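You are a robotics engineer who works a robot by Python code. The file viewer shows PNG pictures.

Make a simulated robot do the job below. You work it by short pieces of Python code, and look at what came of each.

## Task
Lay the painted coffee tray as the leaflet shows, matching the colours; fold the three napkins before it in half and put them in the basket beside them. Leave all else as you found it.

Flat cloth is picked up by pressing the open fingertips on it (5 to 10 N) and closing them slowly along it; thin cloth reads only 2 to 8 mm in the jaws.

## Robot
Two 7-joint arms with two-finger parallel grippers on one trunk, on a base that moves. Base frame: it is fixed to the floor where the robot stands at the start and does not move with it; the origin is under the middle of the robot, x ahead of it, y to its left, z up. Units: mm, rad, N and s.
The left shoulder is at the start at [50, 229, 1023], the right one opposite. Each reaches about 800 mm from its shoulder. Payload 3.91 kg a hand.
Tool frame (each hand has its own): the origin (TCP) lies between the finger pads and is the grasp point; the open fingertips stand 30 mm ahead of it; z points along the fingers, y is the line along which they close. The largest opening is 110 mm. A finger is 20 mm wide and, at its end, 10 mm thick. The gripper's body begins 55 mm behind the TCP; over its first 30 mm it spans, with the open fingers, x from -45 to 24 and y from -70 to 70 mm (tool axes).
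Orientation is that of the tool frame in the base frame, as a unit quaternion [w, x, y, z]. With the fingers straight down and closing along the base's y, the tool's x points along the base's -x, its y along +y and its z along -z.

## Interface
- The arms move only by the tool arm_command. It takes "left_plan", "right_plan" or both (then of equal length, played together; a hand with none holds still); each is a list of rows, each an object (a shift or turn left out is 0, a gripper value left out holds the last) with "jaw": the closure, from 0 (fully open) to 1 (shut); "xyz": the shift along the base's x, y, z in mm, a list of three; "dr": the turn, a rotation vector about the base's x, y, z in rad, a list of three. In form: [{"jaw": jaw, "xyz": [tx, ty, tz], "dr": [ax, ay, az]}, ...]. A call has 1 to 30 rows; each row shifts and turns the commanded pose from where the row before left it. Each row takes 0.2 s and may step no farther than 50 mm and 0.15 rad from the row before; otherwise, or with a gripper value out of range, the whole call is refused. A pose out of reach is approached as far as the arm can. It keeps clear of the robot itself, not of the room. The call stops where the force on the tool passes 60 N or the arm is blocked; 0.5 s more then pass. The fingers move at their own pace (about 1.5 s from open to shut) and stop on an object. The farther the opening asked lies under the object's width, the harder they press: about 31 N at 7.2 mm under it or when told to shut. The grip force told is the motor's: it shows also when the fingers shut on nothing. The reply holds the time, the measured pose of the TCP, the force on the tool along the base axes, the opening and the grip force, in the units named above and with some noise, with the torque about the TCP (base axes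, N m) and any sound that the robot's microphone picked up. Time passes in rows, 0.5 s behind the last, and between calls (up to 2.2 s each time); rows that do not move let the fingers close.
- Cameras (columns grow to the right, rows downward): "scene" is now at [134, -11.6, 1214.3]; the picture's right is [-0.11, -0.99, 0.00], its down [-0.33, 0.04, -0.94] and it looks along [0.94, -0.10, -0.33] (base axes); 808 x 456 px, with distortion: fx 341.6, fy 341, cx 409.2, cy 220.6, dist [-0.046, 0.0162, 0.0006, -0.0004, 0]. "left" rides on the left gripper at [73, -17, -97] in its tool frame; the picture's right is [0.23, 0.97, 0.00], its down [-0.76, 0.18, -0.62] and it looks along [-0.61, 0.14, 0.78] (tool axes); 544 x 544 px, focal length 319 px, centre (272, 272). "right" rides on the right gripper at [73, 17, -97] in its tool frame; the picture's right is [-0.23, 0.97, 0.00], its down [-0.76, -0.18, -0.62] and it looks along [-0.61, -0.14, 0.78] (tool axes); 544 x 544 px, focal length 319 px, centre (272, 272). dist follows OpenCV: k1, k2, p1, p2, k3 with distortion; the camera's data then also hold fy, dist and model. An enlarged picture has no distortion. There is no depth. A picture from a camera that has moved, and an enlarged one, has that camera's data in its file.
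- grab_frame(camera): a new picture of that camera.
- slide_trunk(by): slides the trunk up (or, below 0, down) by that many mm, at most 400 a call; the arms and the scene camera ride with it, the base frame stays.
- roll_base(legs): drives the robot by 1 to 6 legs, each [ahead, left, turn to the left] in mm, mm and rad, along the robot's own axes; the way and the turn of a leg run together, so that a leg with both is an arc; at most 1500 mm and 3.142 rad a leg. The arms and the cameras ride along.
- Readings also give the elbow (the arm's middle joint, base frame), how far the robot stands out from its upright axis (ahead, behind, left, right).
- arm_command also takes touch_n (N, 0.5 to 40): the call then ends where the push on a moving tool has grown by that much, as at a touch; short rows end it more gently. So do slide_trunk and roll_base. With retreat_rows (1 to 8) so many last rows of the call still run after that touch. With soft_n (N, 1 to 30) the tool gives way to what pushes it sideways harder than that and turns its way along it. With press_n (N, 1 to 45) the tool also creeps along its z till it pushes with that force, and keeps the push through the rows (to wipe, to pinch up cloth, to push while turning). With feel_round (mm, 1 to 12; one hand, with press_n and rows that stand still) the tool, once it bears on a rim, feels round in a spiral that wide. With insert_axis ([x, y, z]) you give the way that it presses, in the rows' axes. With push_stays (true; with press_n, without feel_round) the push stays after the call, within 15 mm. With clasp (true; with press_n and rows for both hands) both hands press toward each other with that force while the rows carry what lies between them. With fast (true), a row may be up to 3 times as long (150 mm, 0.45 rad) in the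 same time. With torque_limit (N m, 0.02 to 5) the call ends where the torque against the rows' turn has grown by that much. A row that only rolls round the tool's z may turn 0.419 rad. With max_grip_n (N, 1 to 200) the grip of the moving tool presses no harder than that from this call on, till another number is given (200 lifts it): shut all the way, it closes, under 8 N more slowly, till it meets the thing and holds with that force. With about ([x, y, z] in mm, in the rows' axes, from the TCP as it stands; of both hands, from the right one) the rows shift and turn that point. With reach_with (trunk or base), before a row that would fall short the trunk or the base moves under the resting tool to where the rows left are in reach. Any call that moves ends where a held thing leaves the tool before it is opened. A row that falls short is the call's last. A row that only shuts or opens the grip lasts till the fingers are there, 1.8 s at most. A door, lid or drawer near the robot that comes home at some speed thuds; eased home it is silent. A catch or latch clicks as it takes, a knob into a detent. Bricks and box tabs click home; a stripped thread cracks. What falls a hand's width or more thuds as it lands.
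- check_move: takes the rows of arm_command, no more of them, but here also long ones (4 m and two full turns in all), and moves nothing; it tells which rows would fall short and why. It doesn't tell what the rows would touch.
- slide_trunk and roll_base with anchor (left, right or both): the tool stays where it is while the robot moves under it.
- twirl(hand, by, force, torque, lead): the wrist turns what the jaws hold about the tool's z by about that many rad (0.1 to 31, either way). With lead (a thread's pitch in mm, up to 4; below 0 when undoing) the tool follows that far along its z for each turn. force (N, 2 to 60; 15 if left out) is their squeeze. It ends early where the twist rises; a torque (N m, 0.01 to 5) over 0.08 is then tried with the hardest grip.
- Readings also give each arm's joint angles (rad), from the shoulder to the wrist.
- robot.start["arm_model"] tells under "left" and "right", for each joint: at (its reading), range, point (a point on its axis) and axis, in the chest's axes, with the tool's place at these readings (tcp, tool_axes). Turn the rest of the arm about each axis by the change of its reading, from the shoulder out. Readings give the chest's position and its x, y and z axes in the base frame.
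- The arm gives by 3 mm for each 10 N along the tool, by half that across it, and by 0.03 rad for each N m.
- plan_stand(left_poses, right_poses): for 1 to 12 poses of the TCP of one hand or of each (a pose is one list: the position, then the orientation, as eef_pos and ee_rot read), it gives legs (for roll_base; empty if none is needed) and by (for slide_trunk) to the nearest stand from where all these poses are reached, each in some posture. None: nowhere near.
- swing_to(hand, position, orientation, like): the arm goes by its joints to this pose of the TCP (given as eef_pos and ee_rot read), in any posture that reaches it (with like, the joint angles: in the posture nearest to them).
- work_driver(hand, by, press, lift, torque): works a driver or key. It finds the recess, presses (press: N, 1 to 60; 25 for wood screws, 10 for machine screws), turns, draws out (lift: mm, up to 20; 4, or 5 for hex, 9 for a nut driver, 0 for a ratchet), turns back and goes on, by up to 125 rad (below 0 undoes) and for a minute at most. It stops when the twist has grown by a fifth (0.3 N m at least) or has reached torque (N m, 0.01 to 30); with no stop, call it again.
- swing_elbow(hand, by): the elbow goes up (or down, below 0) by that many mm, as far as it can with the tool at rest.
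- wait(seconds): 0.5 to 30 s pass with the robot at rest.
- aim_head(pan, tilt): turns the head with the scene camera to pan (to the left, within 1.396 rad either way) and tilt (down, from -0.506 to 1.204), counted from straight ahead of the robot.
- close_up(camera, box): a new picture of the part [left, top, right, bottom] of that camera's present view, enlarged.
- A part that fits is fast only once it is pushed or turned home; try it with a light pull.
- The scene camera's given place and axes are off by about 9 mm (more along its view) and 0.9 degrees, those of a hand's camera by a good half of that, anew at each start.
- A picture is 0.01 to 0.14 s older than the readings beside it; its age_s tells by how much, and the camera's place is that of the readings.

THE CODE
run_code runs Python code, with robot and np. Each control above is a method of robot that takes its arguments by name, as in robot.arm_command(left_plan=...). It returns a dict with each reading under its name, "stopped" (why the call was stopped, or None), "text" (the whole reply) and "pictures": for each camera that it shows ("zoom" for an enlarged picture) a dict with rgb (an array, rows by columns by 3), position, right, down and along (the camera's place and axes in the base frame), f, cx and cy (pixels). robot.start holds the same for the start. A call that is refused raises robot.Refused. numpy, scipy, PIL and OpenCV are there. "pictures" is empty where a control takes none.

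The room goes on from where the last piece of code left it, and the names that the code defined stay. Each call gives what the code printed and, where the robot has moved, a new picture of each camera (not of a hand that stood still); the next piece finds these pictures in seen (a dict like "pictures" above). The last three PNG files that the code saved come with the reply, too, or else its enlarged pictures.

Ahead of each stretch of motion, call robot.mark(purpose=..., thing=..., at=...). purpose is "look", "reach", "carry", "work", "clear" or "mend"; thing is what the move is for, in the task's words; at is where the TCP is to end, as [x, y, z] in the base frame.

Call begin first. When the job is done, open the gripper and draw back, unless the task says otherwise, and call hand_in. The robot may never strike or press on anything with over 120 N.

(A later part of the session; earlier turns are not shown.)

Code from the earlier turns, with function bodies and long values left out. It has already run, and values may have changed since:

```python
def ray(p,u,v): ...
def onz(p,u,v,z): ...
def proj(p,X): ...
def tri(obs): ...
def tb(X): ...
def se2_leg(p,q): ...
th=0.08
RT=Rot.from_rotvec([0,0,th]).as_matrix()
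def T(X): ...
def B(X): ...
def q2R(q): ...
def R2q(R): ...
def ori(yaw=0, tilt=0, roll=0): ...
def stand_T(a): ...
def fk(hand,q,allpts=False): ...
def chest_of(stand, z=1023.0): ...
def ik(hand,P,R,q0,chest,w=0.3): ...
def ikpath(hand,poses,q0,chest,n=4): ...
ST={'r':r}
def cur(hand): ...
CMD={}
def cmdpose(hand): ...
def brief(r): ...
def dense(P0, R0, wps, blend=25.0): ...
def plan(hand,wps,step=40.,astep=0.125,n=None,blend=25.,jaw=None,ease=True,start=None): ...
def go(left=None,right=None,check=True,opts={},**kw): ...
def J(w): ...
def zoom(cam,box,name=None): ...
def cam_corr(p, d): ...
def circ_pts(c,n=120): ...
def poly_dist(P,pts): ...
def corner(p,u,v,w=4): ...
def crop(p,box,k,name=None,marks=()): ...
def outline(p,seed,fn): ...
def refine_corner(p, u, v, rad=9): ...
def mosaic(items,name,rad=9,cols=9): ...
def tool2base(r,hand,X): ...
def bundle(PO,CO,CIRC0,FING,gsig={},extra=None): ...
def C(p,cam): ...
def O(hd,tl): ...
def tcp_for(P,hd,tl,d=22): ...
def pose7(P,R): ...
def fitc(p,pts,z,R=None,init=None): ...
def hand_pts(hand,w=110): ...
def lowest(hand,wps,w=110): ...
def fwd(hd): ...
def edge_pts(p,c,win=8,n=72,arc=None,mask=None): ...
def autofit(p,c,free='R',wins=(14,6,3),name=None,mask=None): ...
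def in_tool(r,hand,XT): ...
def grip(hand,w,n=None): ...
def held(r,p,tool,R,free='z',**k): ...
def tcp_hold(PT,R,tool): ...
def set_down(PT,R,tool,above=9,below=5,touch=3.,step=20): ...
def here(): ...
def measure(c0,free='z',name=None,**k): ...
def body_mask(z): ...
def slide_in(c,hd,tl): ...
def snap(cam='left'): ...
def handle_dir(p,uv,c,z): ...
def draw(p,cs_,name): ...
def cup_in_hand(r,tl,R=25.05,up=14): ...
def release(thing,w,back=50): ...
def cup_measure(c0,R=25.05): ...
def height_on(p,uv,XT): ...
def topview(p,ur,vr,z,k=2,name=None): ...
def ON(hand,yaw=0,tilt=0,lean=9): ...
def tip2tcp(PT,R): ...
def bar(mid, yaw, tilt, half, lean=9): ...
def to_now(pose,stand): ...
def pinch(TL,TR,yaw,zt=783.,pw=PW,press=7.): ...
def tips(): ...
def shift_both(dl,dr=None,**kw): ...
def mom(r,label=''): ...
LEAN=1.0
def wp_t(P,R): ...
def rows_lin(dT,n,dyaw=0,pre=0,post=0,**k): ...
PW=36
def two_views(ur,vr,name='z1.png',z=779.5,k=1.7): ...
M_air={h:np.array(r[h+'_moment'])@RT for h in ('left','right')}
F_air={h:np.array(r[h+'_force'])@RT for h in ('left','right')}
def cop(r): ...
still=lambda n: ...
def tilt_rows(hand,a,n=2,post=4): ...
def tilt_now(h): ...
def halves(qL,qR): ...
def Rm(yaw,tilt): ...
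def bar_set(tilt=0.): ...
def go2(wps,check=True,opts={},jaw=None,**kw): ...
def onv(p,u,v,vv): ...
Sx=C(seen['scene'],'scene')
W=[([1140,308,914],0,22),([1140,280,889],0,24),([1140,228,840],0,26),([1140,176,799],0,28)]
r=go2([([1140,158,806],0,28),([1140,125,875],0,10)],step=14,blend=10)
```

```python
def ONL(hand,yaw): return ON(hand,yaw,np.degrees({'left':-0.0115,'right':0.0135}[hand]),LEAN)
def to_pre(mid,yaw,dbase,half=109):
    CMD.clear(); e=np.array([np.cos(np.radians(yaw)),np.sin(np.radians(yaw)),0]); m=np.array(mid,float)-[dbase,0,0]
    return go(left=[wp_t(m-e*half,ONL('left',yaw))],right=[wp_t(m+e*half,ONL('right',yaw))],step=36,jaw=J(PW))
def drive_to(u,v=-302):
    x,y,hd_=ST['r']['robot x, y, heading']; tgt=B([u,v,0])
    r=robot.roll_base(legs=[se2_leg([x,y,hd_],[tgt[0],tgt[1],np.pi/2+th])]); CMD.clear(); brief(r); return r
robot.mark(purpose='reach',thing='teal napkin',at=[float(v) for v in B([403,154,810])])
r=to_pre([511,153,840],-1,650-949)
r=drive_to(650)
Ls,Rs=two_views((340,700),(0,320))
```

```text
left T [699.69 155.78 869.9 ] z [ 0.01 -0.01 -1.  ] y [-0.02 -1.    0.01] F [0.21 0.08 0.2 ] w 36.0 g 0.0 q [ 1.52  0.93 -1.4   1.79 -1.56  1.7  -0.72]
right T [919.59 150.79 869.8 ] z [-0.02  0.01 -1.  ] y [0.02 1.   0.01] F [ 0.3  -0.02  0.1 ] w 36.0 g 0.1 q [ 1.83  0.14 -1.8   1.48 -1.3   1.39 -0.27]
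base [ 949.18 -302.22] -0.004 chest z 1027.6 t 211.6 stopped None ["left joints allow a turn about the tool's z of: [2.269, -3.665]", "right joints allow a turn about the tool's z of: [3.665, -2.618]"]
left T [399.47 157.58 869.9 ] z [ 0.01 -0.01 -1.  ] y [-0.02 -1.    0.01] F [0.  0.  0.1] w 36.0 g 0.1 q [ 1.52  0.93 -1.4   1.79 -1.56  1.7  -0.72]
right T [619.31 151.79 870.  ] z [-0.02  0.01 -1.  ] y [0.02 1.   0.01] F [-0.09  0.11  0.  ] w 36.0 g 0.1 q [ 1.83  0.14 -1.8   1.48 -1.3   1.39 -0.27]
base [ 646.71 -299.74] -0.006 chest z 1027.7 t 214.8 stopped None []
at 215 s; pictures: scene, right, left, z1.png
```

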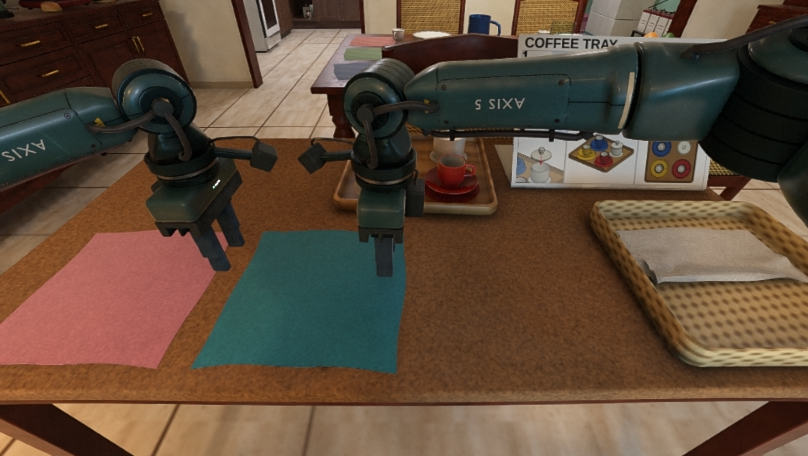

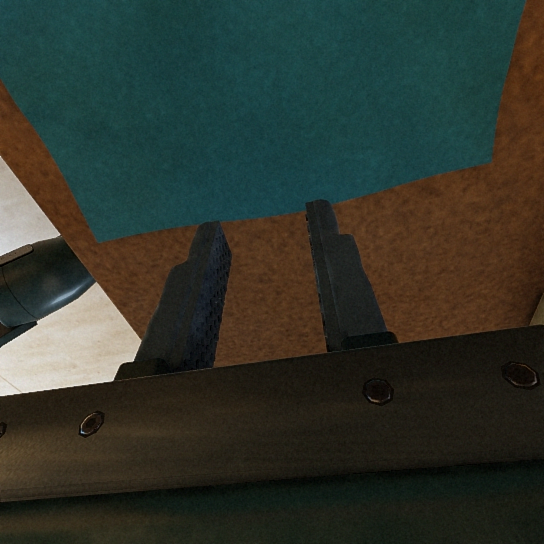

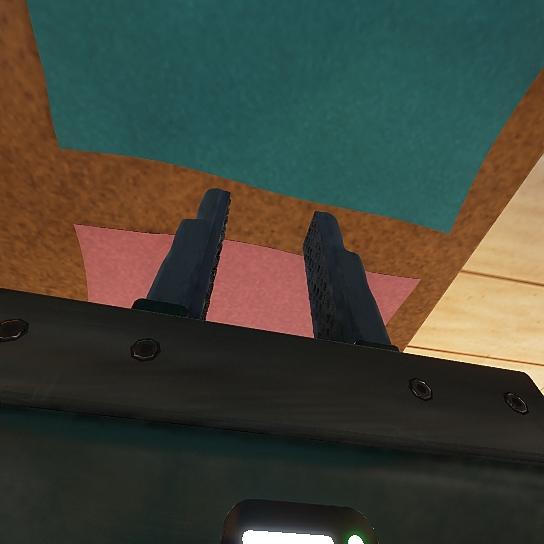

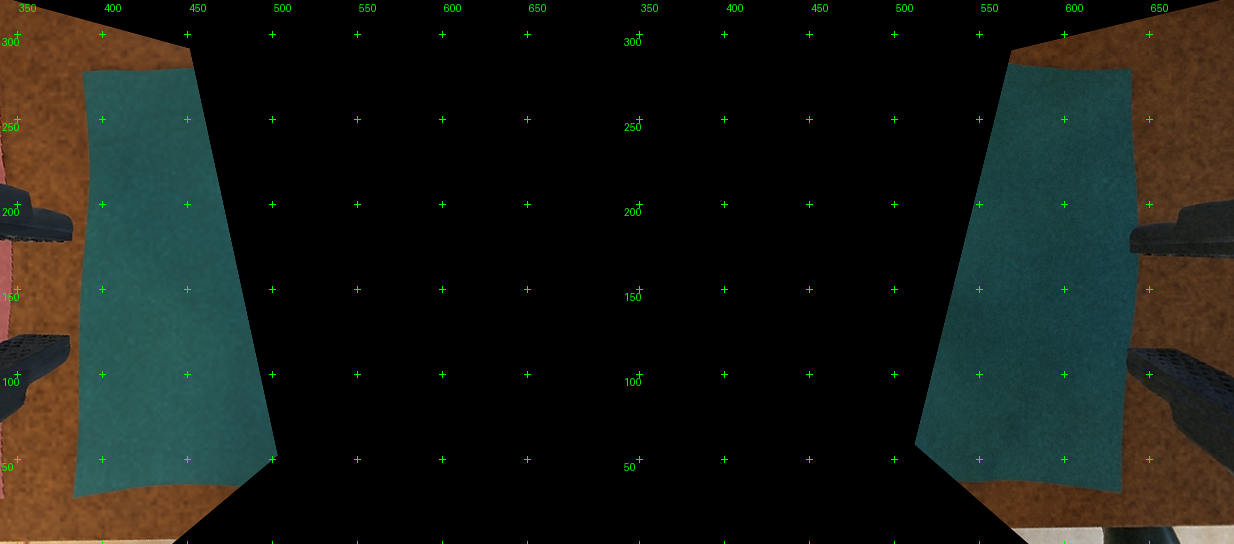

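```python
def press_level(PL,PR,yaw):
    global M_air,F_air
    CMD.clear(); RL,RR=ONL('left',yaw),ONL('right',yaw)
    r=go(left=[wp_t([*PL,802],RL),wp_t([*PL,782.5],RL)],right=[wp_t([*PR,802],RR),wp_t([*PR,782.5],RR)],step=16,blend=6)
    M_air={h:np.array(r[h+'_moment'])@RT for h in ('left','right')};F_air={h:np.array(r[h+'_force'])@RT for h in ('left','right')}
    r=robot.arm_command(left_plan=still(7),right_plan=still(7),press_n=9); ST['r']=r; c=cop(r); print(tilt_now('left'),tilt_now('right'))
    for k in range(3):
        if all(abs(c[h][1])<=13 for h in c): break
        a={h:float(np.clip(c[h][1]*0.0004,-.011,.011)) if abs(c[h][1])>8 else 0. for h in c}
        r=robot.arm_command(left_plan=tilt_rows('left',a['left'],1,3),right_plan=tilt_rows('right',a['right'],1,3),press_n=9); ST['r']=r; c=cop(r); print(a,tilt_now('left'),tilt_now('right'))
    return r,c
def close_half():
    rows=still(1)+[{'xyz':[0,0,0],'jaw':J(w)} for w in (31,26,21,16)]
    r=robot.arm_command(left_plan=rows,right_plan=rows,press_n=9); brief(r); return r
r,c=press_level([407,154.7],[622,153.5],-0.4)
assert all(abs(c[h][1])<=15 for h in c)
robot.mark(purpose='work',thing='teal napkin: pinch the middle line',at=[float(v) for v in cur('left')[0]])
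r=close_half()
```

```text
left T [406.69 155.   812.5 ] z [ 0.02 -0.01 -1.  ] y [-0.01 -1.    0.01] F [ 0.3  -0.02  0.1 ] w 36.0 g 0.0 q [ 1.41  0.92 -1.44  1.81 -1.65  1.58 -0.7 ]
right T [622.35 153.46 812.4 ] z [-0.02  0.01 -1.  ] y [0.01 1.   0.01] F [-0.09  0.11  0.2 ] w 36.0 g 0.1 q [ 1.74  0.14 -1.86  1.48 -1.39  1.3  -0.27]
base [ 646.91 -299.76] -0.006 chest z 1027.7 t 216.3 stopped None ["left joints allow a turn about the tool's z of: [2.269, -3.665]", "right joints allow a turn about the tool's z of: [3.665, -2.618]"]
left M [-0.08  0.11  0.  ] F [-0.49 -1.16  8.4 ] cop du,dv (np.float64(-11.0), np.float64(-5.6))
right M [-0.11 -0.09  0.02] F [0.76 0.74 8.2 ] cop du,dv (np.float64(8.4), np.float64(-15.8))
-0.0066 0.0127
left M [-0.08  0.1   0.  ] F [-0.47 -0.87  8.9 ] cop du,dv (np.float64(-9.3), np.float64(-6.4))
right M [ 0.05 -0.09  0.  ] F [ 1.15 -0.69 10.  ] cop du,dv (np.float64(6.0), np.float64(7.3))
{'left': 0.0, 'right': -0.006320000000000001} -0.0066 0.0087
left T [407.02 155.37 808.8 ] z [ 0.01 -0.01 -1.  ] y [-0.01 -1.    0.01] F [ 0.33 -0.83  2.1 ] w 24.5 g 0.1 q [ 1.4   0.92 -1.45  1.8  -1.66  1.58 -0.7 ]
right T [622.22 154.27 809.2 ] z [-0.02  0.   -1.  ] y [0.01 1.   0.  ] F [ 0.1  -1.31  2.7 ] w 24.8 g 0.1 q [ 1.72  0.13 -1.86  1.47 -1.38  1.31 -0.28]
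base [ 646.91 -299.76] -0.006 chest z 1027.4 t 220.5 stopped stopped in row 3 (right hand): the held thing left the tool; the commanded pose is now the measured one ['left_mean force: [-0.12, -0.37, 8.84]', 'right_mean force: [0.57, -0.61, 8.89]', "left joints allow a turn about the tool's z of: [2.269, -3.665]", "right joints allow a turn about the tool's z of: [3.665, -2.618]", 'stopped in row 3 (right hand): the held thing left the tool; the commanded pose is now the measured one']
at 220 s; pictures: scene, right, left
```

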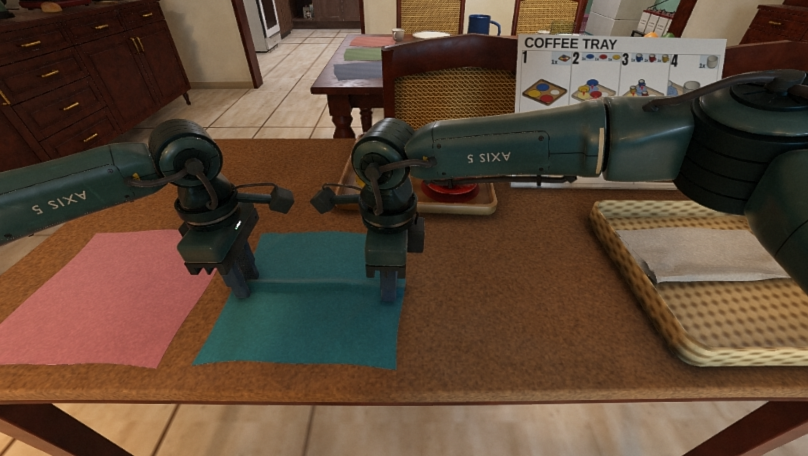

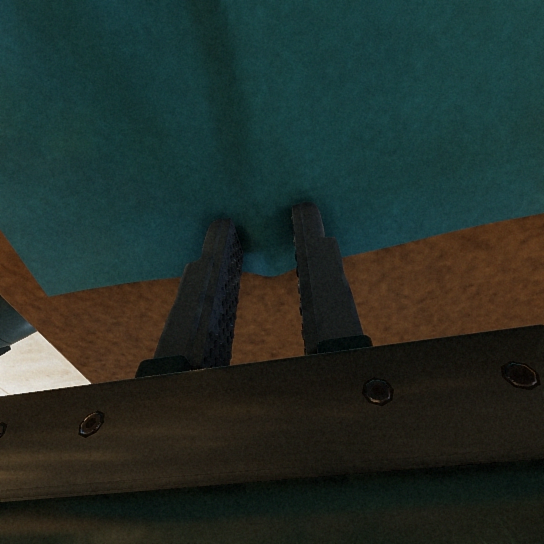

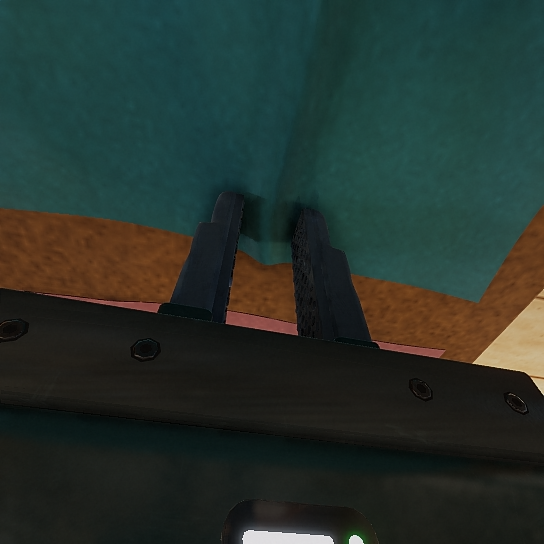

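```python
Ls,Rs=C(seen['left'],'left'),C(seen['right'],'right'); tL,tR=tips()
print('front edges',T(onz(Ls,478,303,779.5))[1]-tL[1],T(onz(Rs,49,297,779.5))[1]-tR[1])
rows=still(4)+[{'xyz':[0,0,0],'jaw':1.0}]+still(3)
r=robot.arm_command(left_plan=rows,right_plan=rows,press_n=7); brief(r); CMD.clear()
zp=zoom('scene',[170,200,440,390],'z1.png')
assert r['stopped'] is None and all(1<r[h+'_grip_width']<9 for h in ('left','right'))
robot.mark(purpose='work',thing='teal napkin: fold in half',at=[float(v) for v in cur('left')[0]+[0,0,150]])
r=shift_both([0,0,62],step=12)
```

```text
front edges -122.98220197008405 -119.3335521064595
left T [407.51 155.23 808.7 ] z [ 0.01 -0.   -1.  ] y [-0.01 -1.    0.  ] F [-0.03 -0.4   7.9 ] w 2.0 g 30.8 q [ 1.4   0.92 -1.45  1.81 -1.66  1.58 -0.69]
right T [622.36 154.76 809.1 ] z [-0.02  0.   -1.  ] y [0.01 1.   0.  ] F [ 0.04 -0.81  6.3 ] w 2.0 g 31.2 q [ 1.72  0.13 -1.86  1.46 -1.38  1.31 -0.28]
base [ 646.91 -299.76] -0.006 chest z 1027.7 t 222.8 stopped None ['left_mean force: [0.16, -0.62, 6.55]', 'right_mean force: [0.08, -0.57, 6.4]', "left joints allow a turn about the tool's z of: [2.269, -3.665]", "right joints allow a turn about the tool's z of: [3.316, -2.618]"]
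left T [407.   155.17 867.8 ] z [ 0.01 -0.01 -1.  ] y [-0.01 -1.    0.01] F [ 0.39 -0.13  0.3 ] w 2.0 g 31.0 q [ 1.5   0.92 -1.38  1.81 -1.57  1.71 -0.69]
right T [621.78 155.01 868.  ] z [-0.02  0.   -1.  ] y [0.01 1.   0.  ] F [-0.18  0.32  0.4 ] w 2.0 g 31.2 q [ 1.81  0.14 -1.78  1.46 -1.31  1.41 -0.29]
base [ 646.91 -299.76] -0.006 chest z 1027.5 t 224.7 stopped None ["left joints allow a turn about the tool's z of: [2.269, -3.665]", "right joints allow a turn about the tool's z of: [3.665, -2.618]"]
at 225 s; pictures: scene, right, left, z1.png
```

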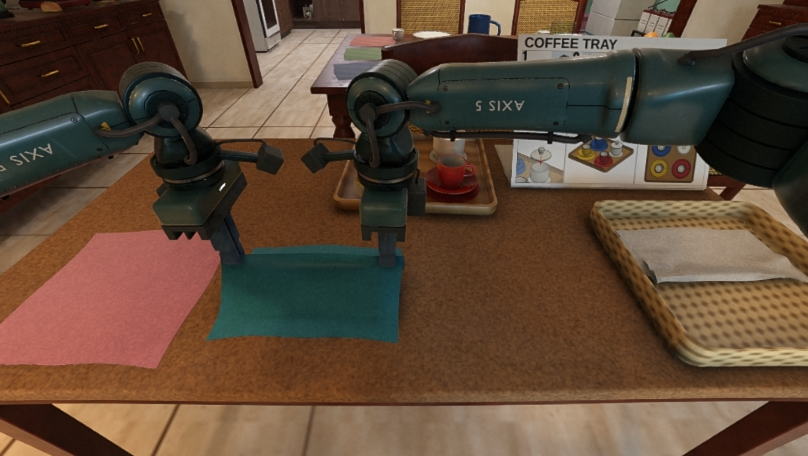

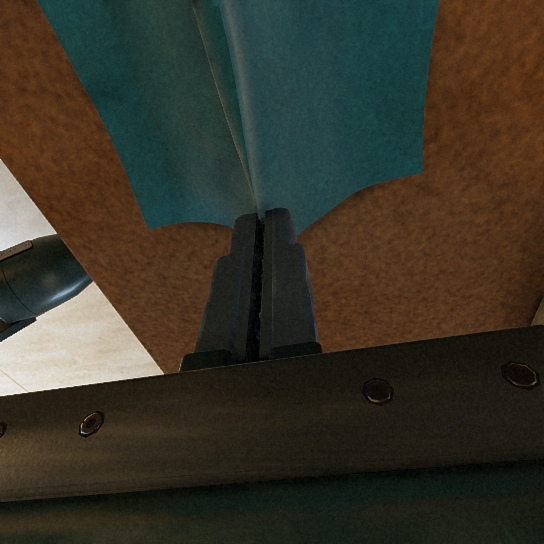

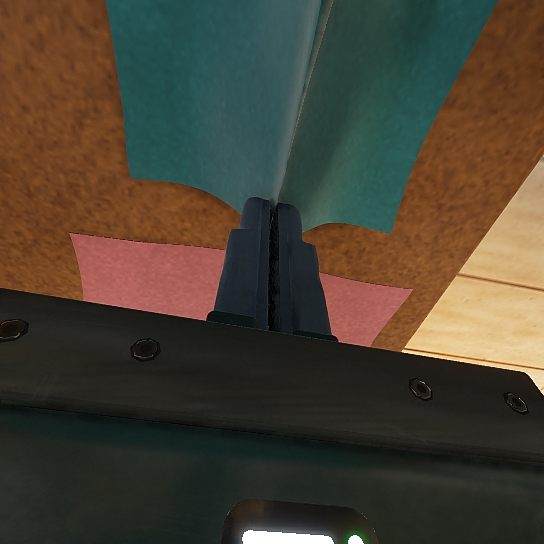

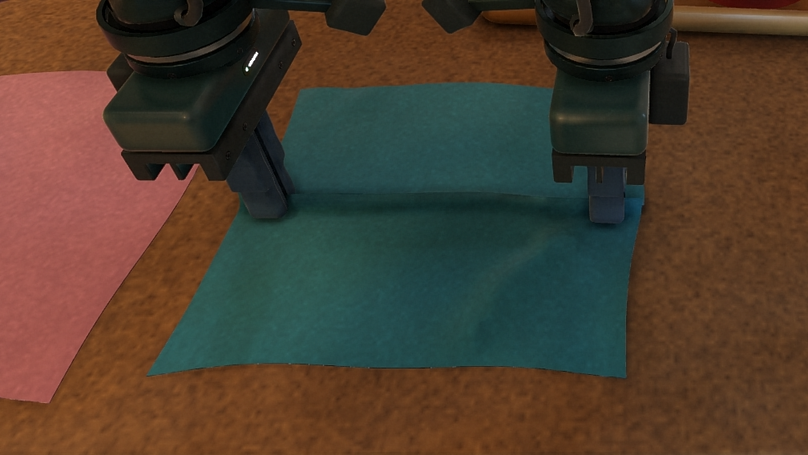

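```python
halves([(391,234),(130,178)],[(148,229),(422,174)])
mid,yaw=bar_set()
r=go2([(mid+[0,0,105],yaw,4)],step=20)
robot.mark(purpose='carry',thing='teal napkin, folded, to the basket',at=[float(v) for v in B([1028,120,825])])
r=drive_to(955)
mid,yaw=bar_set(4)
r=go2([([1000,205,948],0,14),([1135,250,940],0,22)],step=22,blend=30)
zn=C(zoom('scene',[415,130,665,280],'z1.png'),'scene')
```

```text
[407.35 154.97 837.8 ] [621.24 155.03 838.  ]
L [384.3   65.97 779.5 ] dv -89.0 straight 106.4
L [386.18 236.59 779.5 ] dv 81.6 straight 100.3
R [634.75  70.39 779.5 ] dv -84.6 straight 102.9
R [637.7  242.41 779.5 ] dv 87.4 straight 105.2
bar [514.3 155.  837.9] 0.0 length 213.9
left T [407.11 152.75 971.9 ] z [ 0.02  0.06 -1.  ] y [-0.01 -1.   -0.06] F [1.01 0.12 0.1 ] w 2.0 g 31.0 q [ 1.75  0.9  -1.37  1.78 -1.43  1.82 -0.67]
right T [621.88 152.49 972.5 ] z [-0.02  0.07 -1.  ] y [0.01 1.   0.07] F [-0.51 -0.06 -0.1 ] w 2.0 g 31.0 q [ 1.98  0.15 -1.67  1.44 -1.23  1.55 -0.3 ]
base [ 646.91 -299.76] -0.006 chest z 1027.5 t 226.7 stopped None ["left joints allow a turn about the tool's z of: [2.269, -3.665]", "right joints allow a turn about the tool's z of: [3.84, -2.618]"]
left T [722.52 150.24 972.3 ] z [ 0.02  0.06 -1.  ] y [-0.01 -1.   -0.06] F [ 0.98 -0.28  0.2 ] w 2.0 g 30.9 q [ 1.75  0.9  -1.37  1.78 -1.43  1.82 -0.67]
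right T [937.2  150.18 972.5 ] z [-0.02  0.07 -1.  ] y [0.01 1.   0.07] F [-0.61 -0.15  0.1 ] w 2.0 g 31.2 q [ 1.98  0.15 -1.67  1.44 -1.23  1.55 -0.3 ]
base [ 963.96 -304.31] -0.003 chest z 1027.6 t 230.0 stopped None []
bar [829.83 152.25 942.47] 0.1 length 213.6
left T [1027.78  238.93  967.9 ] z [ 0.01  0.37 -0.93] y [-0.01 -0.93 -0.37] F [ 1.3 -0.   0. ] w 2.0 g 31.6 q [ 1.78  0.   -1.48  1.2  -1.76  1.58 -0.39]
right T [1242.03  238.51  967.3 ] z [-0.01  0.37 -0.93] y [0.01 0.93 0.37] F [-0.06 -0.7  -0.4 ] w 2.0 g 30.9 q [ 1.98  0.92 -1.77  1.66 -1.56  1.38 -0.83]
base [ 963.76 -304.29] -0.003 chest z 1027.2 t 233.5 stopped None ["left joints allow a turn about the tool's z of: [2.618, -3.491]", "right joints allow a turn about the tool's z of: [3.84, -2.094]"]
at 234 s; pictures: scene, right, left, z1.png
```

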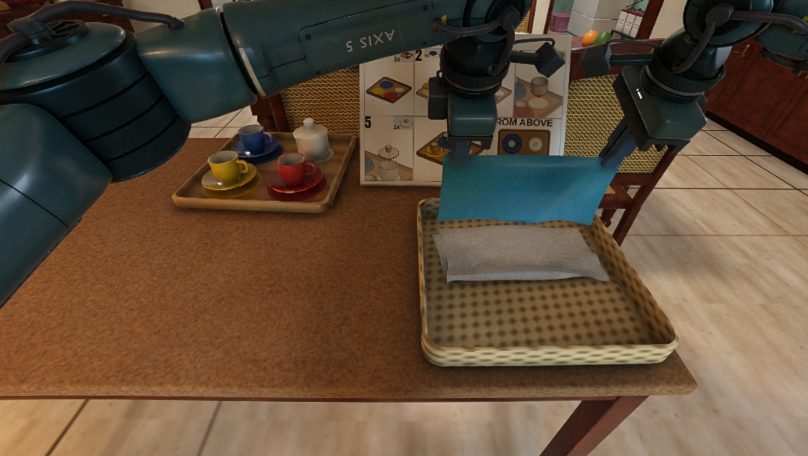

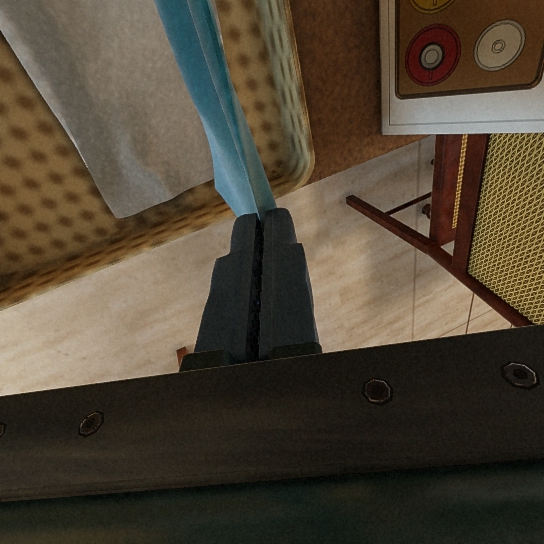

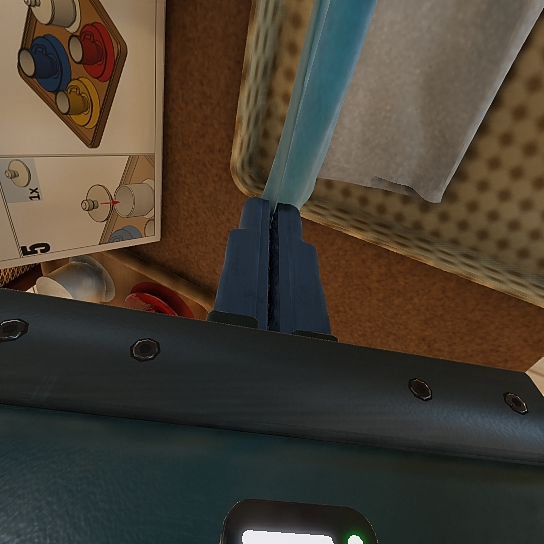

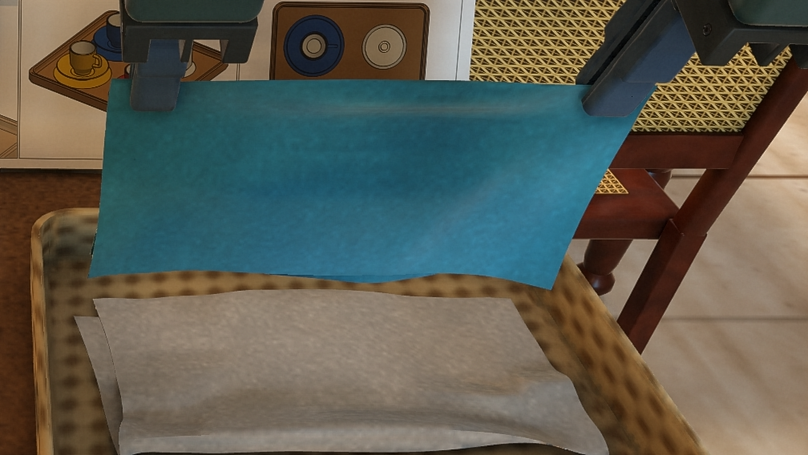

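```python
W=[([1135,266,917],0,22),([1135,238,892],0,24),([1135,186,843],0,26),([1135,132,801],0,28)]
r=go2(W,step=12,blend=12)
zn=C(zoom('scene',[400,180,685,375],'z1.png'),'scene')
```

```text
left T [1028.28  117.5   827.  ] z [ 0.01  0.46 -0.89] y [-0.01 -0.89 -0.46] F [3.71 0.   0.2 ] w 2.0 g 31.2 q [ 1.58  0.09 -1.69  1.81 -2.06  1.52  0.18]
right T [1241.77  117.64  827.5 ] z [-0.03  0.47 -0.88] y [0.01 0.88 0.47] F [-1.77 -0.86 -0.8 ] w 2.0 g 31.0 q [ 1.76  1.28 -1.92  2.28 -2.06  1.15 -0.45]
base [ 963.76 -304.29] -0.003 chest z 1029.3 t 238.4 stopped None ["left joints allow a turn about the tool's z of: [3.316, -3.316]", "right joints allow a turn about the tool's z of: [3.491, -2.618]"]
at 238 s; pictures: scene, right, left, z1.png
```

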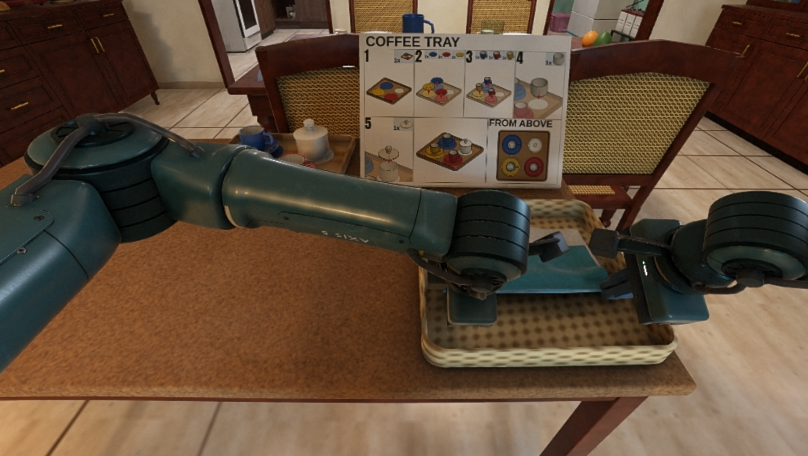

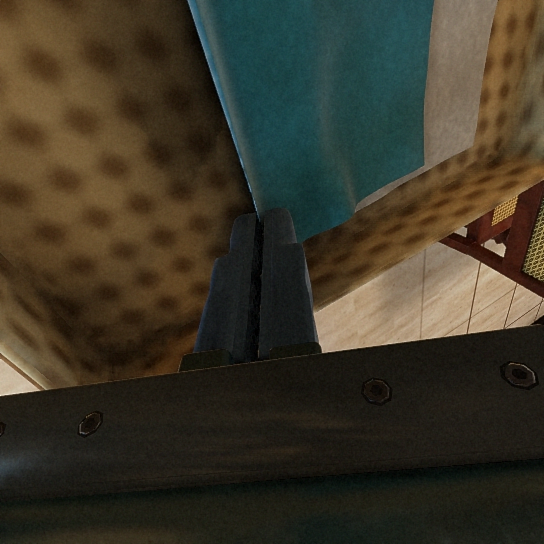

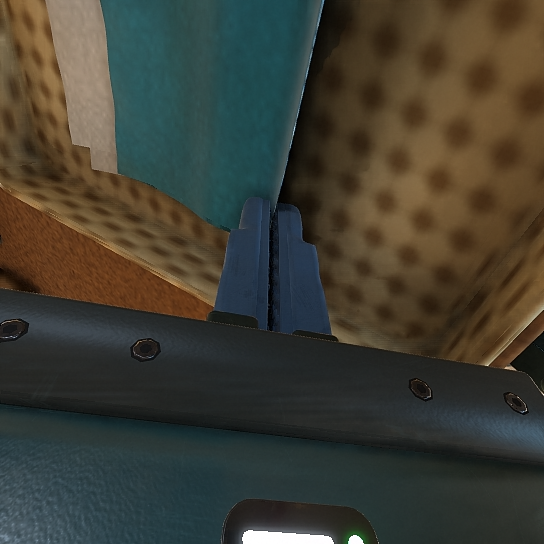

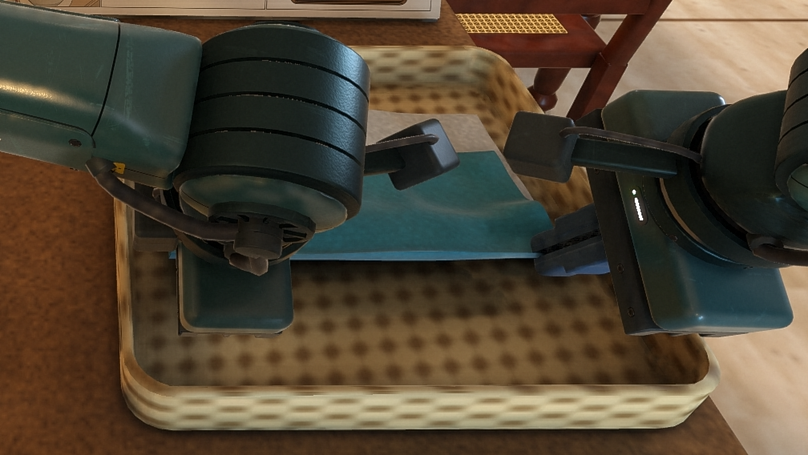

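```python
robot.mark(purpose='clear',thing='teal napkin',at=[float(v) for v in B([1028,90,900])])
r=robot.arm_command(left_plan=[{'jaw':J(18)}],right_plan=[{'jaw':J(18)}]); brief(r)
r=go2([([1135,114,808],0,28),([1135,100,875],0,10)],step=14,blend=10)
robot.mark(purpose='reach',thing='pink napkin',at=[float(v) for v in B([108,149,810])])
r=to_pre([214.5,151,842],1.2,354-964)
zn=C(zoom('scene',[400,180,685,375],'z2.png'),'scene')
r=drive_to(354)
Ls,Rs=two_views((40,400),(0,320))
```

```text
left T [1027.22  118.09  827.6 ] z [ 0.01  0.46 -0.89] y [-0.01 -0.89 -0.46] F [ 0.59 -0.15  0.4 ] w 18.0 g 0.1 q [ 1.58  0.09 -1.69  1.81 -2.06  1.52  0.18]
right T [1242.73  118.37  827.1 ] z [-0.02  0.47 -0.88] y [0.   0.88 0.47] F [ 1.42 -1.02 -0.8 ] w 18.0 g 0.1 q [ 1.76  1.27 -1.92  2.28 -2.06  1.15 -0.45]
base [ 963.76 -304.29] -0.003 chest z 1029.3 t 239.0 stopped None ['left_mean force: [1.46, 0.06, 0.39]', 'right_mean force: [0.59, -1.0, -0.76]', "left joints allow a turn about the tool's z of: [3.316, -3.316]", "right joints allow a turn about the tool's z of: [3.491, -2.618]"]
left T [1027.94   94.55  904.5 ] z [ 0.02  0.17 -0.99] y [-0.01 -0.99 -0.17] F [ 0.2  -0.02  0.  ] w 18.0 g 0.2 q [ 1.66  0.09 -1.45  1.69 -1.63  1.68  0.01]
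right T [1242.06   94.94  904.9 ] z [-0.02  0.17 -0.98] y [0.01 0.98 0.17] F [ 0.58 -0.25 -0.1 ] w 18.0 g 0.1 q [ 1.93  1.2  -1.74  2.14 -1.5   1.52 -0.63]
base [ 963.76 -304.29] -0.003 chest z 1023.9 t 241.2 stopped None ["left joints allow a turn about the tool's z of: [2.967, -2.967]", "right joints allow a turn about the tool's z of: [3.665, -2.269]"]
left T [714.17 148.7  871.6 ] z [ 0.02 -0.01 -1.  ] y [ 0.02 -1.    0.01] F [-0.02 -0.2   0.2 ] w 36.0 g 0.1 q [ 1.53  0.94 -1.39  1.81 -1.54  1.71 -0.68]
right T [933.98 152.55 871.7 ] z [-0.02  0.01 -1.  ] y [-0.02  1.    0.01] F [-0.08  0.21  0.2 ] w 36.0 g 0.1 q [ 1.78  0.15 -1.72  1.46 -1.36  1.46 -0.3 ]
base [ 963.76 -304.29] -0.003 chest z 1023.0 t 244.0 stopped None ["left joints allow a turn about the tool's z of: [2.269, -3.665]", "right joints allow a turn about the tool's z of: [3.84, -2.618]"]
left T [102.09 149.72 871.6 ] z [ 0.02 -0.01 -1.  ] y [ 0.02 -1.    0.01] F [0.12 0.19 0.2 ] w 36.0 g 0.1 q [ 1.53  0.94 -1.4   1.81 -1.54  1.71 -0.68]
right T [321.65 154.19 871.7 ] z [-0.02  0.01 -1.  ] y [-0.02  1.    0.01] F [0.01 0.1  0.1 ] w 36.0 g 0.0 q [ 1.78  0.15 -1.72  1.46 -1.36  1.46 -0.3 ]
base [ 353.85 -303.85] -0.002 chest z 1022.9 t 249.8 stopped None []
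at 250 s; pictures: scene, right, left, z2.png, z1.png
```

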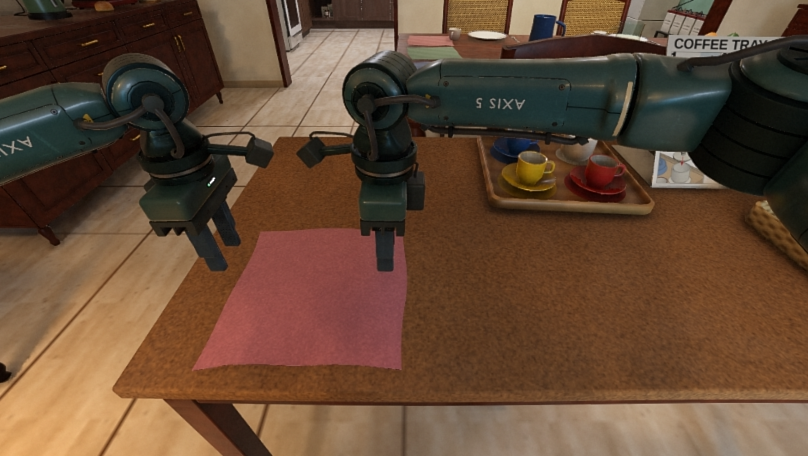

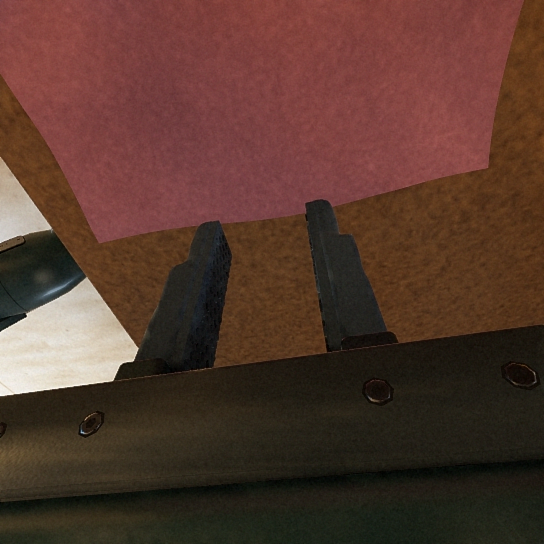

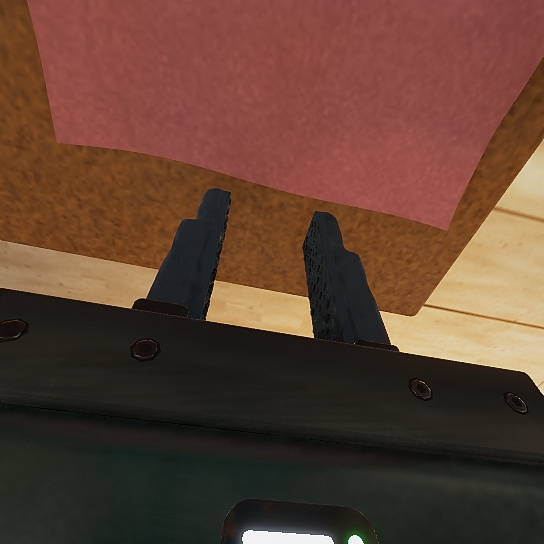

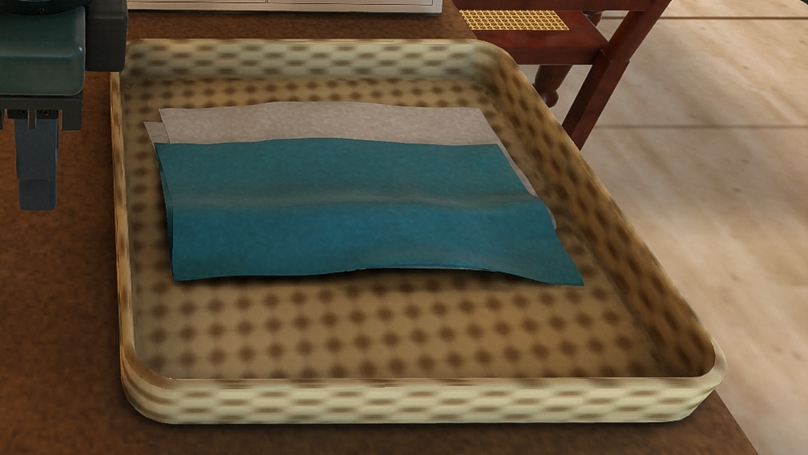

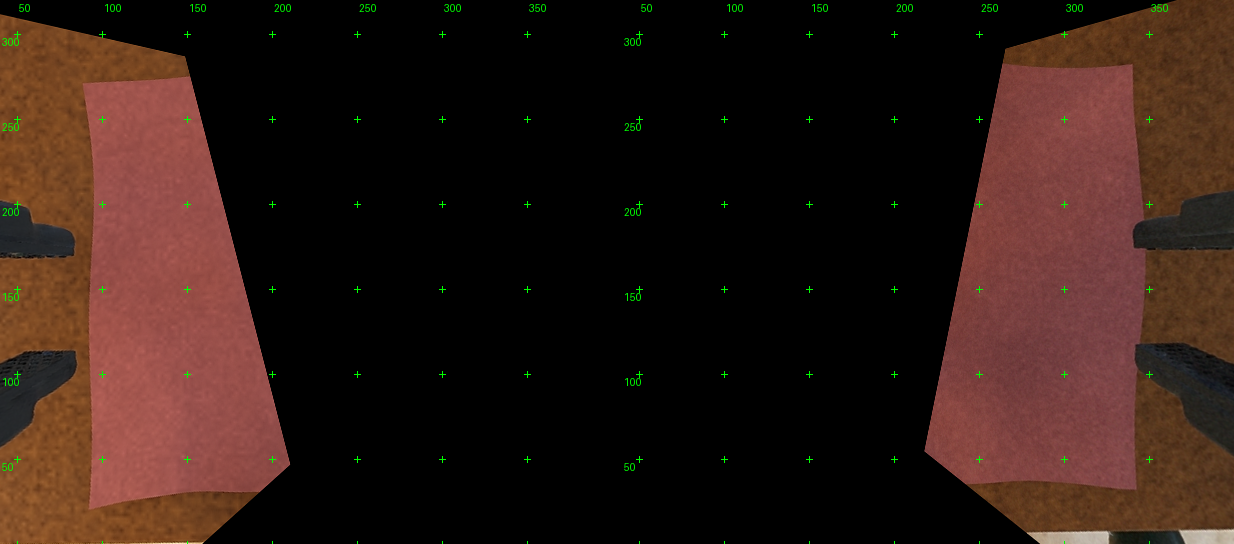

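```python
def ONL(hand,yaw): return ON(hand,yaw,np.degrees({'left':-0.013,'right':0.0098}[hand]),LEAN)
r,c=press_level([112,148.3],[327,154.9],1.8)
assert all(abs(c[h][1])<=15 for h in c)
robot.mark(purpose='work',thing='pink napkin: pinch the middle line',at=[float(v) for v in cur('left')[0]])
rows=still(1)+[{'xyz':[0,0,0],'jaw':1.0}]+still(3)
r=robot.arm_command(left_plan=rows,right_plan=rows,press_n=8); brief(r); CMD.clear()
zp=zoom('scene',[170,200,440,390],'z1.png')
assert r['stopped'] is None and all(1<r[h+'_grip_width']<9 for h in ('left','right'))
robot.mark(purpose='work',thing='pink napkin: fold in half',at=[float(v) for v in cur('left')[0]+[0,0,150]])
r=shift_both([0,0,62],step=12)
```

```text
left T [111.12 148.49 812.8 ] z [ 0.02 -0.01 -1.  ] y [ 0.03 -1.    0.01] F [ 0.08 -0.21  0.2 ] w 36.0 g 0.0 q [ 1.42  0.93 -1.44  1.83 -1.64  1.59 -0.65]
right T [327.4  154.63 812.5 ] z [-0.02  0.01 -1.  ] y [-0.03  1.    0.01] F [0.01 0.1  0.5 ] w 36.0 g 0.0 q [ 1.68  0.16 -1.78  1.48 -1.45  1.37 -0.3 ]
base [ 353.75 -303.84] -0.002 chest z 1022.9 t 251.4 stopped None ["left joints allow a turn about the tool's z of: [2.269, -3.665]", "right joints allow a turn about the tool's z of: [3.316, -2.618]"]
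left M [-0.03  0.12  0.  ] F [-0.92 -1.43 10.1 ] cop du,dv (np.float64(-9.4), np.float64(1.3))
right M [-0.06 -0.08  0.  ] F [0.42 0.27 6.8 ] cop du,dv (np.float64(9.3), np.float64(-9.4))
-0.0089 0.0112
left T [112.17 147.81 808.7 ] z [ 0.02 -0.01 -1.  ] y [ 0.03 -1.    0.01] F [ 1.33 -0.91  9.8 ] w 2.2 g 10.9 q [ 1.41  0.92 -1.44  1.82 -1.65  1.59 -0.65]
right T [326.38 154.41 809.  ] z [-0.02  0.01 -1.  ] y [-0.04  1.    0.01] F [-1.21 -1.31  6.4 ] w 5.5 g 3.1 q [ 1.68  0.16 -1.78  1.48 -1.45  1.36 -0.31]
base [ 353.65 -303.83] -0.002 chest z 1023.0 t 259.1 stopped None ['left_mean force: [1.31, -0.12, 7.99]', 'right_mean force: [-0.66, -1.56, 7.94]', "left joints allow a turn about the tool's z of: [2.269, -3.665]", "right joints allow a turn about the tool's z of: [3.316, -2.618]"]
left T [111.  148.2 866.4] z [ 0.01 -0.01 -1.  ] y [ 0.03 -1.    0.01] F [ 0.5  -0.04  0.2 ] w 2.0 g 11.1 q [ 1.5   0.92 -1.38  1.82 -1.55  1.71 -0.64]
right T [326.97 154.26 867.5 ] z [-0.01  0.01 -1.  ] y [-0.03  1.    0.01] F [-0.08  0.31 -0.2 ] w 2.0 g 31.3 q [ 1.77  0.16 -1.71  1.48 -1.37  1.46 -0.31]
base [ 353.75 -303.84] -0.002 chest z 1022.9 t 260.9 stopped None ["left joints allow a turn about the tool's z of: [2.269, -3.665]", "right joints allow a turn about the tool's z of: [3.84, -2.618]"]
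at 261 s; pictures: scene, right, left, z1.png
```

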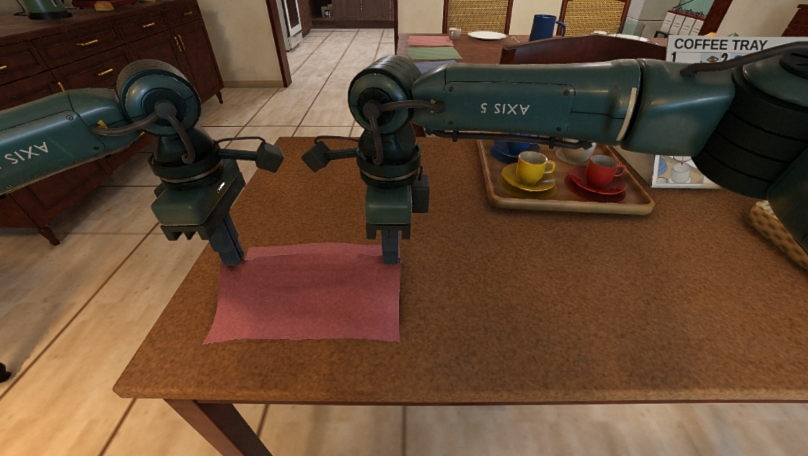

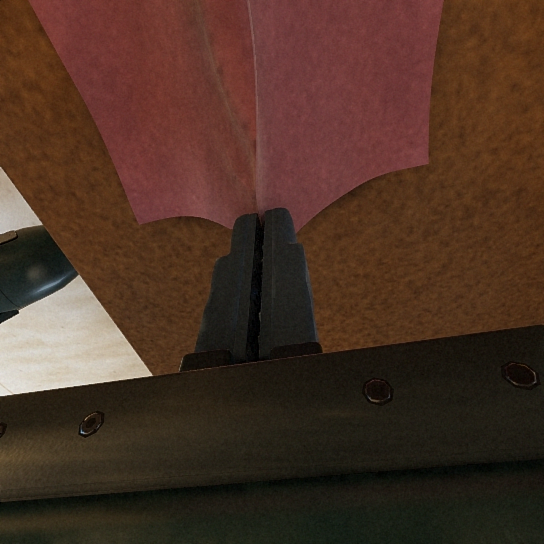

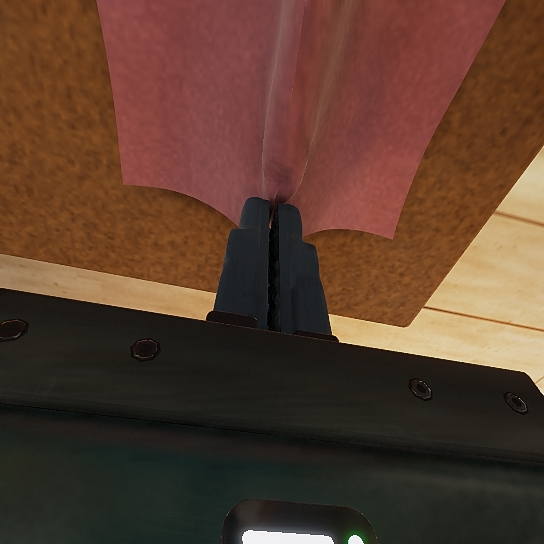

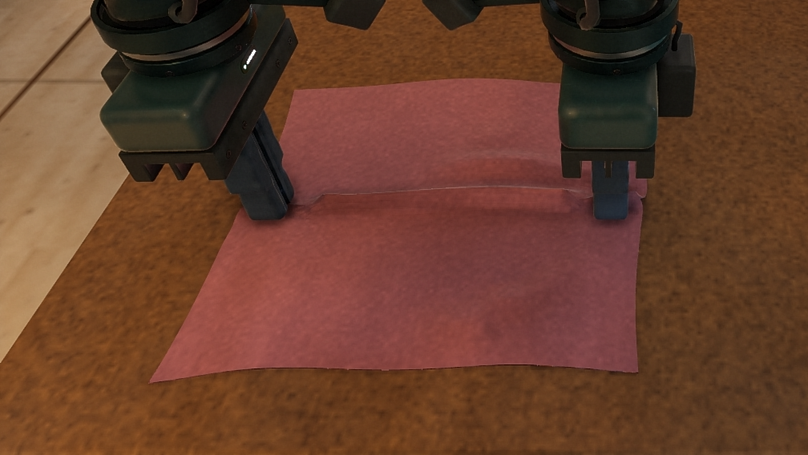

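```python
halves([(394,239),(122,184)],[(138,224),(429,164)])
mid,yaw=bar_set()
r=shift_both([0.7,0,105],[-0.7,0,105],step=20)
assert all(r[h+'_grip_width']>1 for h in ('left','right'))
robot.mark(purpose='carry',thing='pink napkin, folded, to the basket',at=[float(v) for v in B([1028,80,830])])
r=drive_to(960)
mid,yaw=bar_set(0)
r=go2([([1000,180,948],0,12),([1135,212,940],0,18)],step=22,blend=30)
zn=C(zoom('scene',[415,140,685,300],'z1.png'),'scene')
```

```text
[111.41 147.77 836.41] [326.56 154.63 837.51]
L [ 89.08  53.97 779.5 ] dv -93.8 straight 109.7
L [ 83.07 231.98 779.5 ] dv 84.2 straight 101.6
R [338.79  67.5  779.5 ] dv -87.1 straight 104.7
R [334.13 246.81 779.5 ] dv 92.2 straight 108.9
bar [218.99 151.2  836.96] 1.8 length 215.3
left T [111.8  148.24 971.6 ] z [ 0.02 -0.01 -1.  ] y [ 0.03 -1.    0.01] F [0.32 0.18 0.3 ] w 2.0 g 11.3 q [ 1.81  0.87 -1.45  1.72 -1.34  1.84 -0.65]
right T [326.18 154.33 972.3 ] z [-0.01  0.01 -1.  ] y [-0.03  1.    0.01] F [-0.08  0.21 -0.2 ] w 2.0 g 31.7 q [ 1.92  0.14 -1.59  1.37 -1.24  1.65 -0.36]
base [ 353.75 -303.84] -0.002 chest z 1022.1 t 262.9 stopped None ["left joints allow a turn about the tool's z of: [2.269, -3.665]", "right joints allow a turn about the tool's z of: [3.84, -2.618]"]
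left T [716.18 151.25 971.  ] z [ 0.02 -0.01 -1.  ] y [ 0.03 -1.    0.01] F [0.21 0.08 0.3 ] w 2.0 g 11.3 q [ 1.81  0.87 -1.45  1.72 -1.34  1.84 -0.65]
right T [930.54 157.24 971.5 ] z [-0.01  0.01 -1.  ] y [-0.03  1.    0.01] F [0.02 0.2  0.1 ] w 2.0 g 30.4 q [ 1.92  0.14 -1.59  1.37 -1.24  1.65 -0.36]
base [ 954.21 -298.31] 0.003 chest z 1021.8 t 268.5 stopped None []
bar [823.42 154.24 941.26] 1.8 length 213.6
left T [1027.1   202.87  968.7 ] z [ 0.01  0.29 -0.96] y [-0.   -0.96 -0.29] F [ 0.5  -0.04  0.1 ] w 2.0 g 10.8 q [ 1.84  0.01 -1.51  1.28 -1.61  1.6  -0.3 ]
right T [1242.54  202.35  969.4 ] z [-0.01  0.32 -0.95] y [0.   0.95 0.32] F [ 0.65 -0.65 -0.4 ] w 2.0 g 31.0 q [ 1.93  1.01 -1.63  1.77 -1.55  1.53 -0.81]
base [ 954.01 -298.39] 0.003 chest z 1022.3 t 272.2 stopped None ["left joints allow a turn about the tool's z of: [2.618, -3.316]", "right joints allow a turn about the tool's z of: [3.665, -2.094]"]
at 272 s; pictures: scene, right, left, z1.png
```

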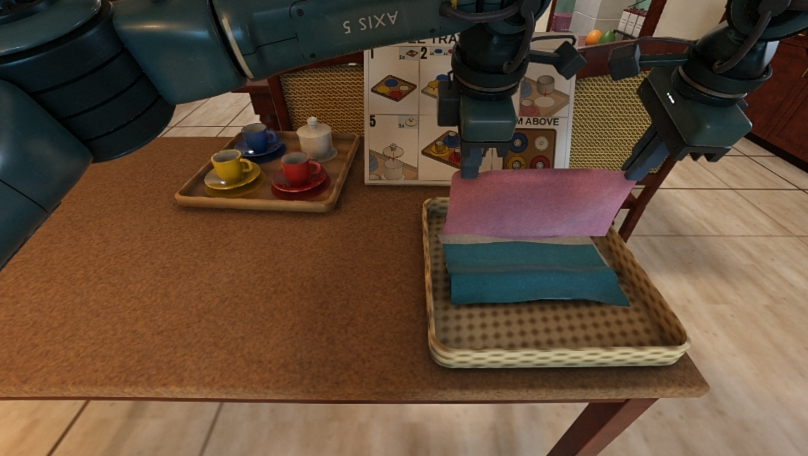

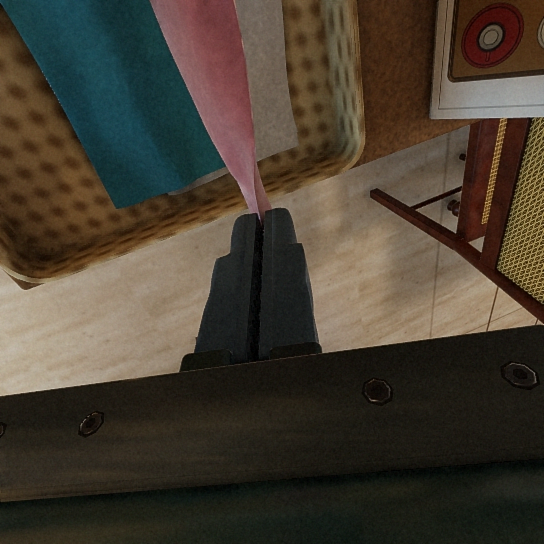

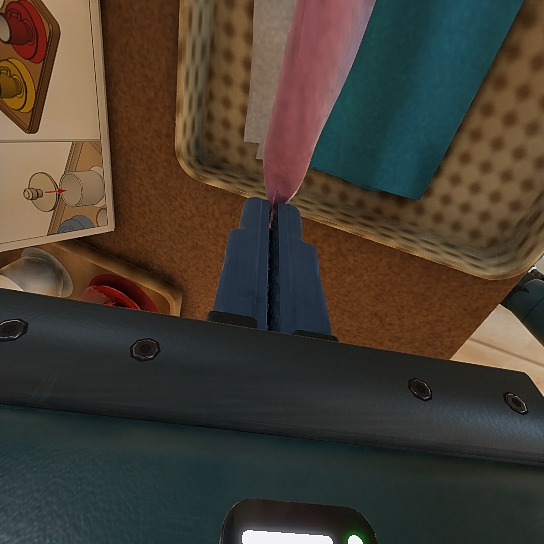

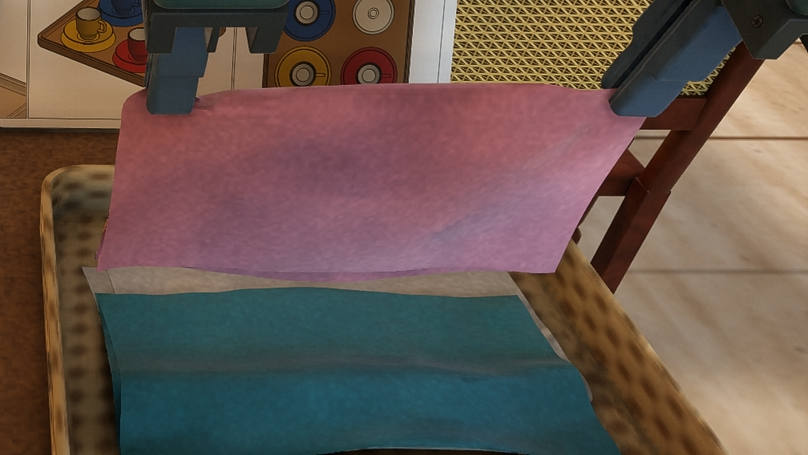

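```python
W=[([1134,228,924],0,19),([1134,200,899],0,21),([1134,148,848],0,23),([1134,92,803],0,24)]
r=go2(W,step=12,blend=12)
zn=C(zoom('scene',[410,180,695,375],'z1.png'),'scene')
```

```text
left T [1026.42   80.53  829.6 ] z [ 0.01  0.39 -0.92] y [-0.   -0.92 -0.39] F [ 1.1  -0.09  0.3 ] w 2.0 g 11.0 q [ 1.68  0.05 -1.72  1.88 -1.9   1.5   0.29]
right T [1241.24   79.66  830.2 ] z [-0.01  0.42 -0.91] y [-0.    0.91  0.42] F [ 0.74 -0.76 -0.7 ] w 2.0 g 31.6 q [ 1.7   1.39 -1.78  2.4  -1.99  1.26 -0.5 ]
base [ 954.01 -298.39] 0.003 chest z 1021.8 t 276.8 stopped None ["left joints allow a turn about the tool's z of: [3.316, -2.967]", "right joints allow a turn about the tool's z of: [3.491, -2.443]"]
at 277 s; pictures: scene, right, left, z1.png
```

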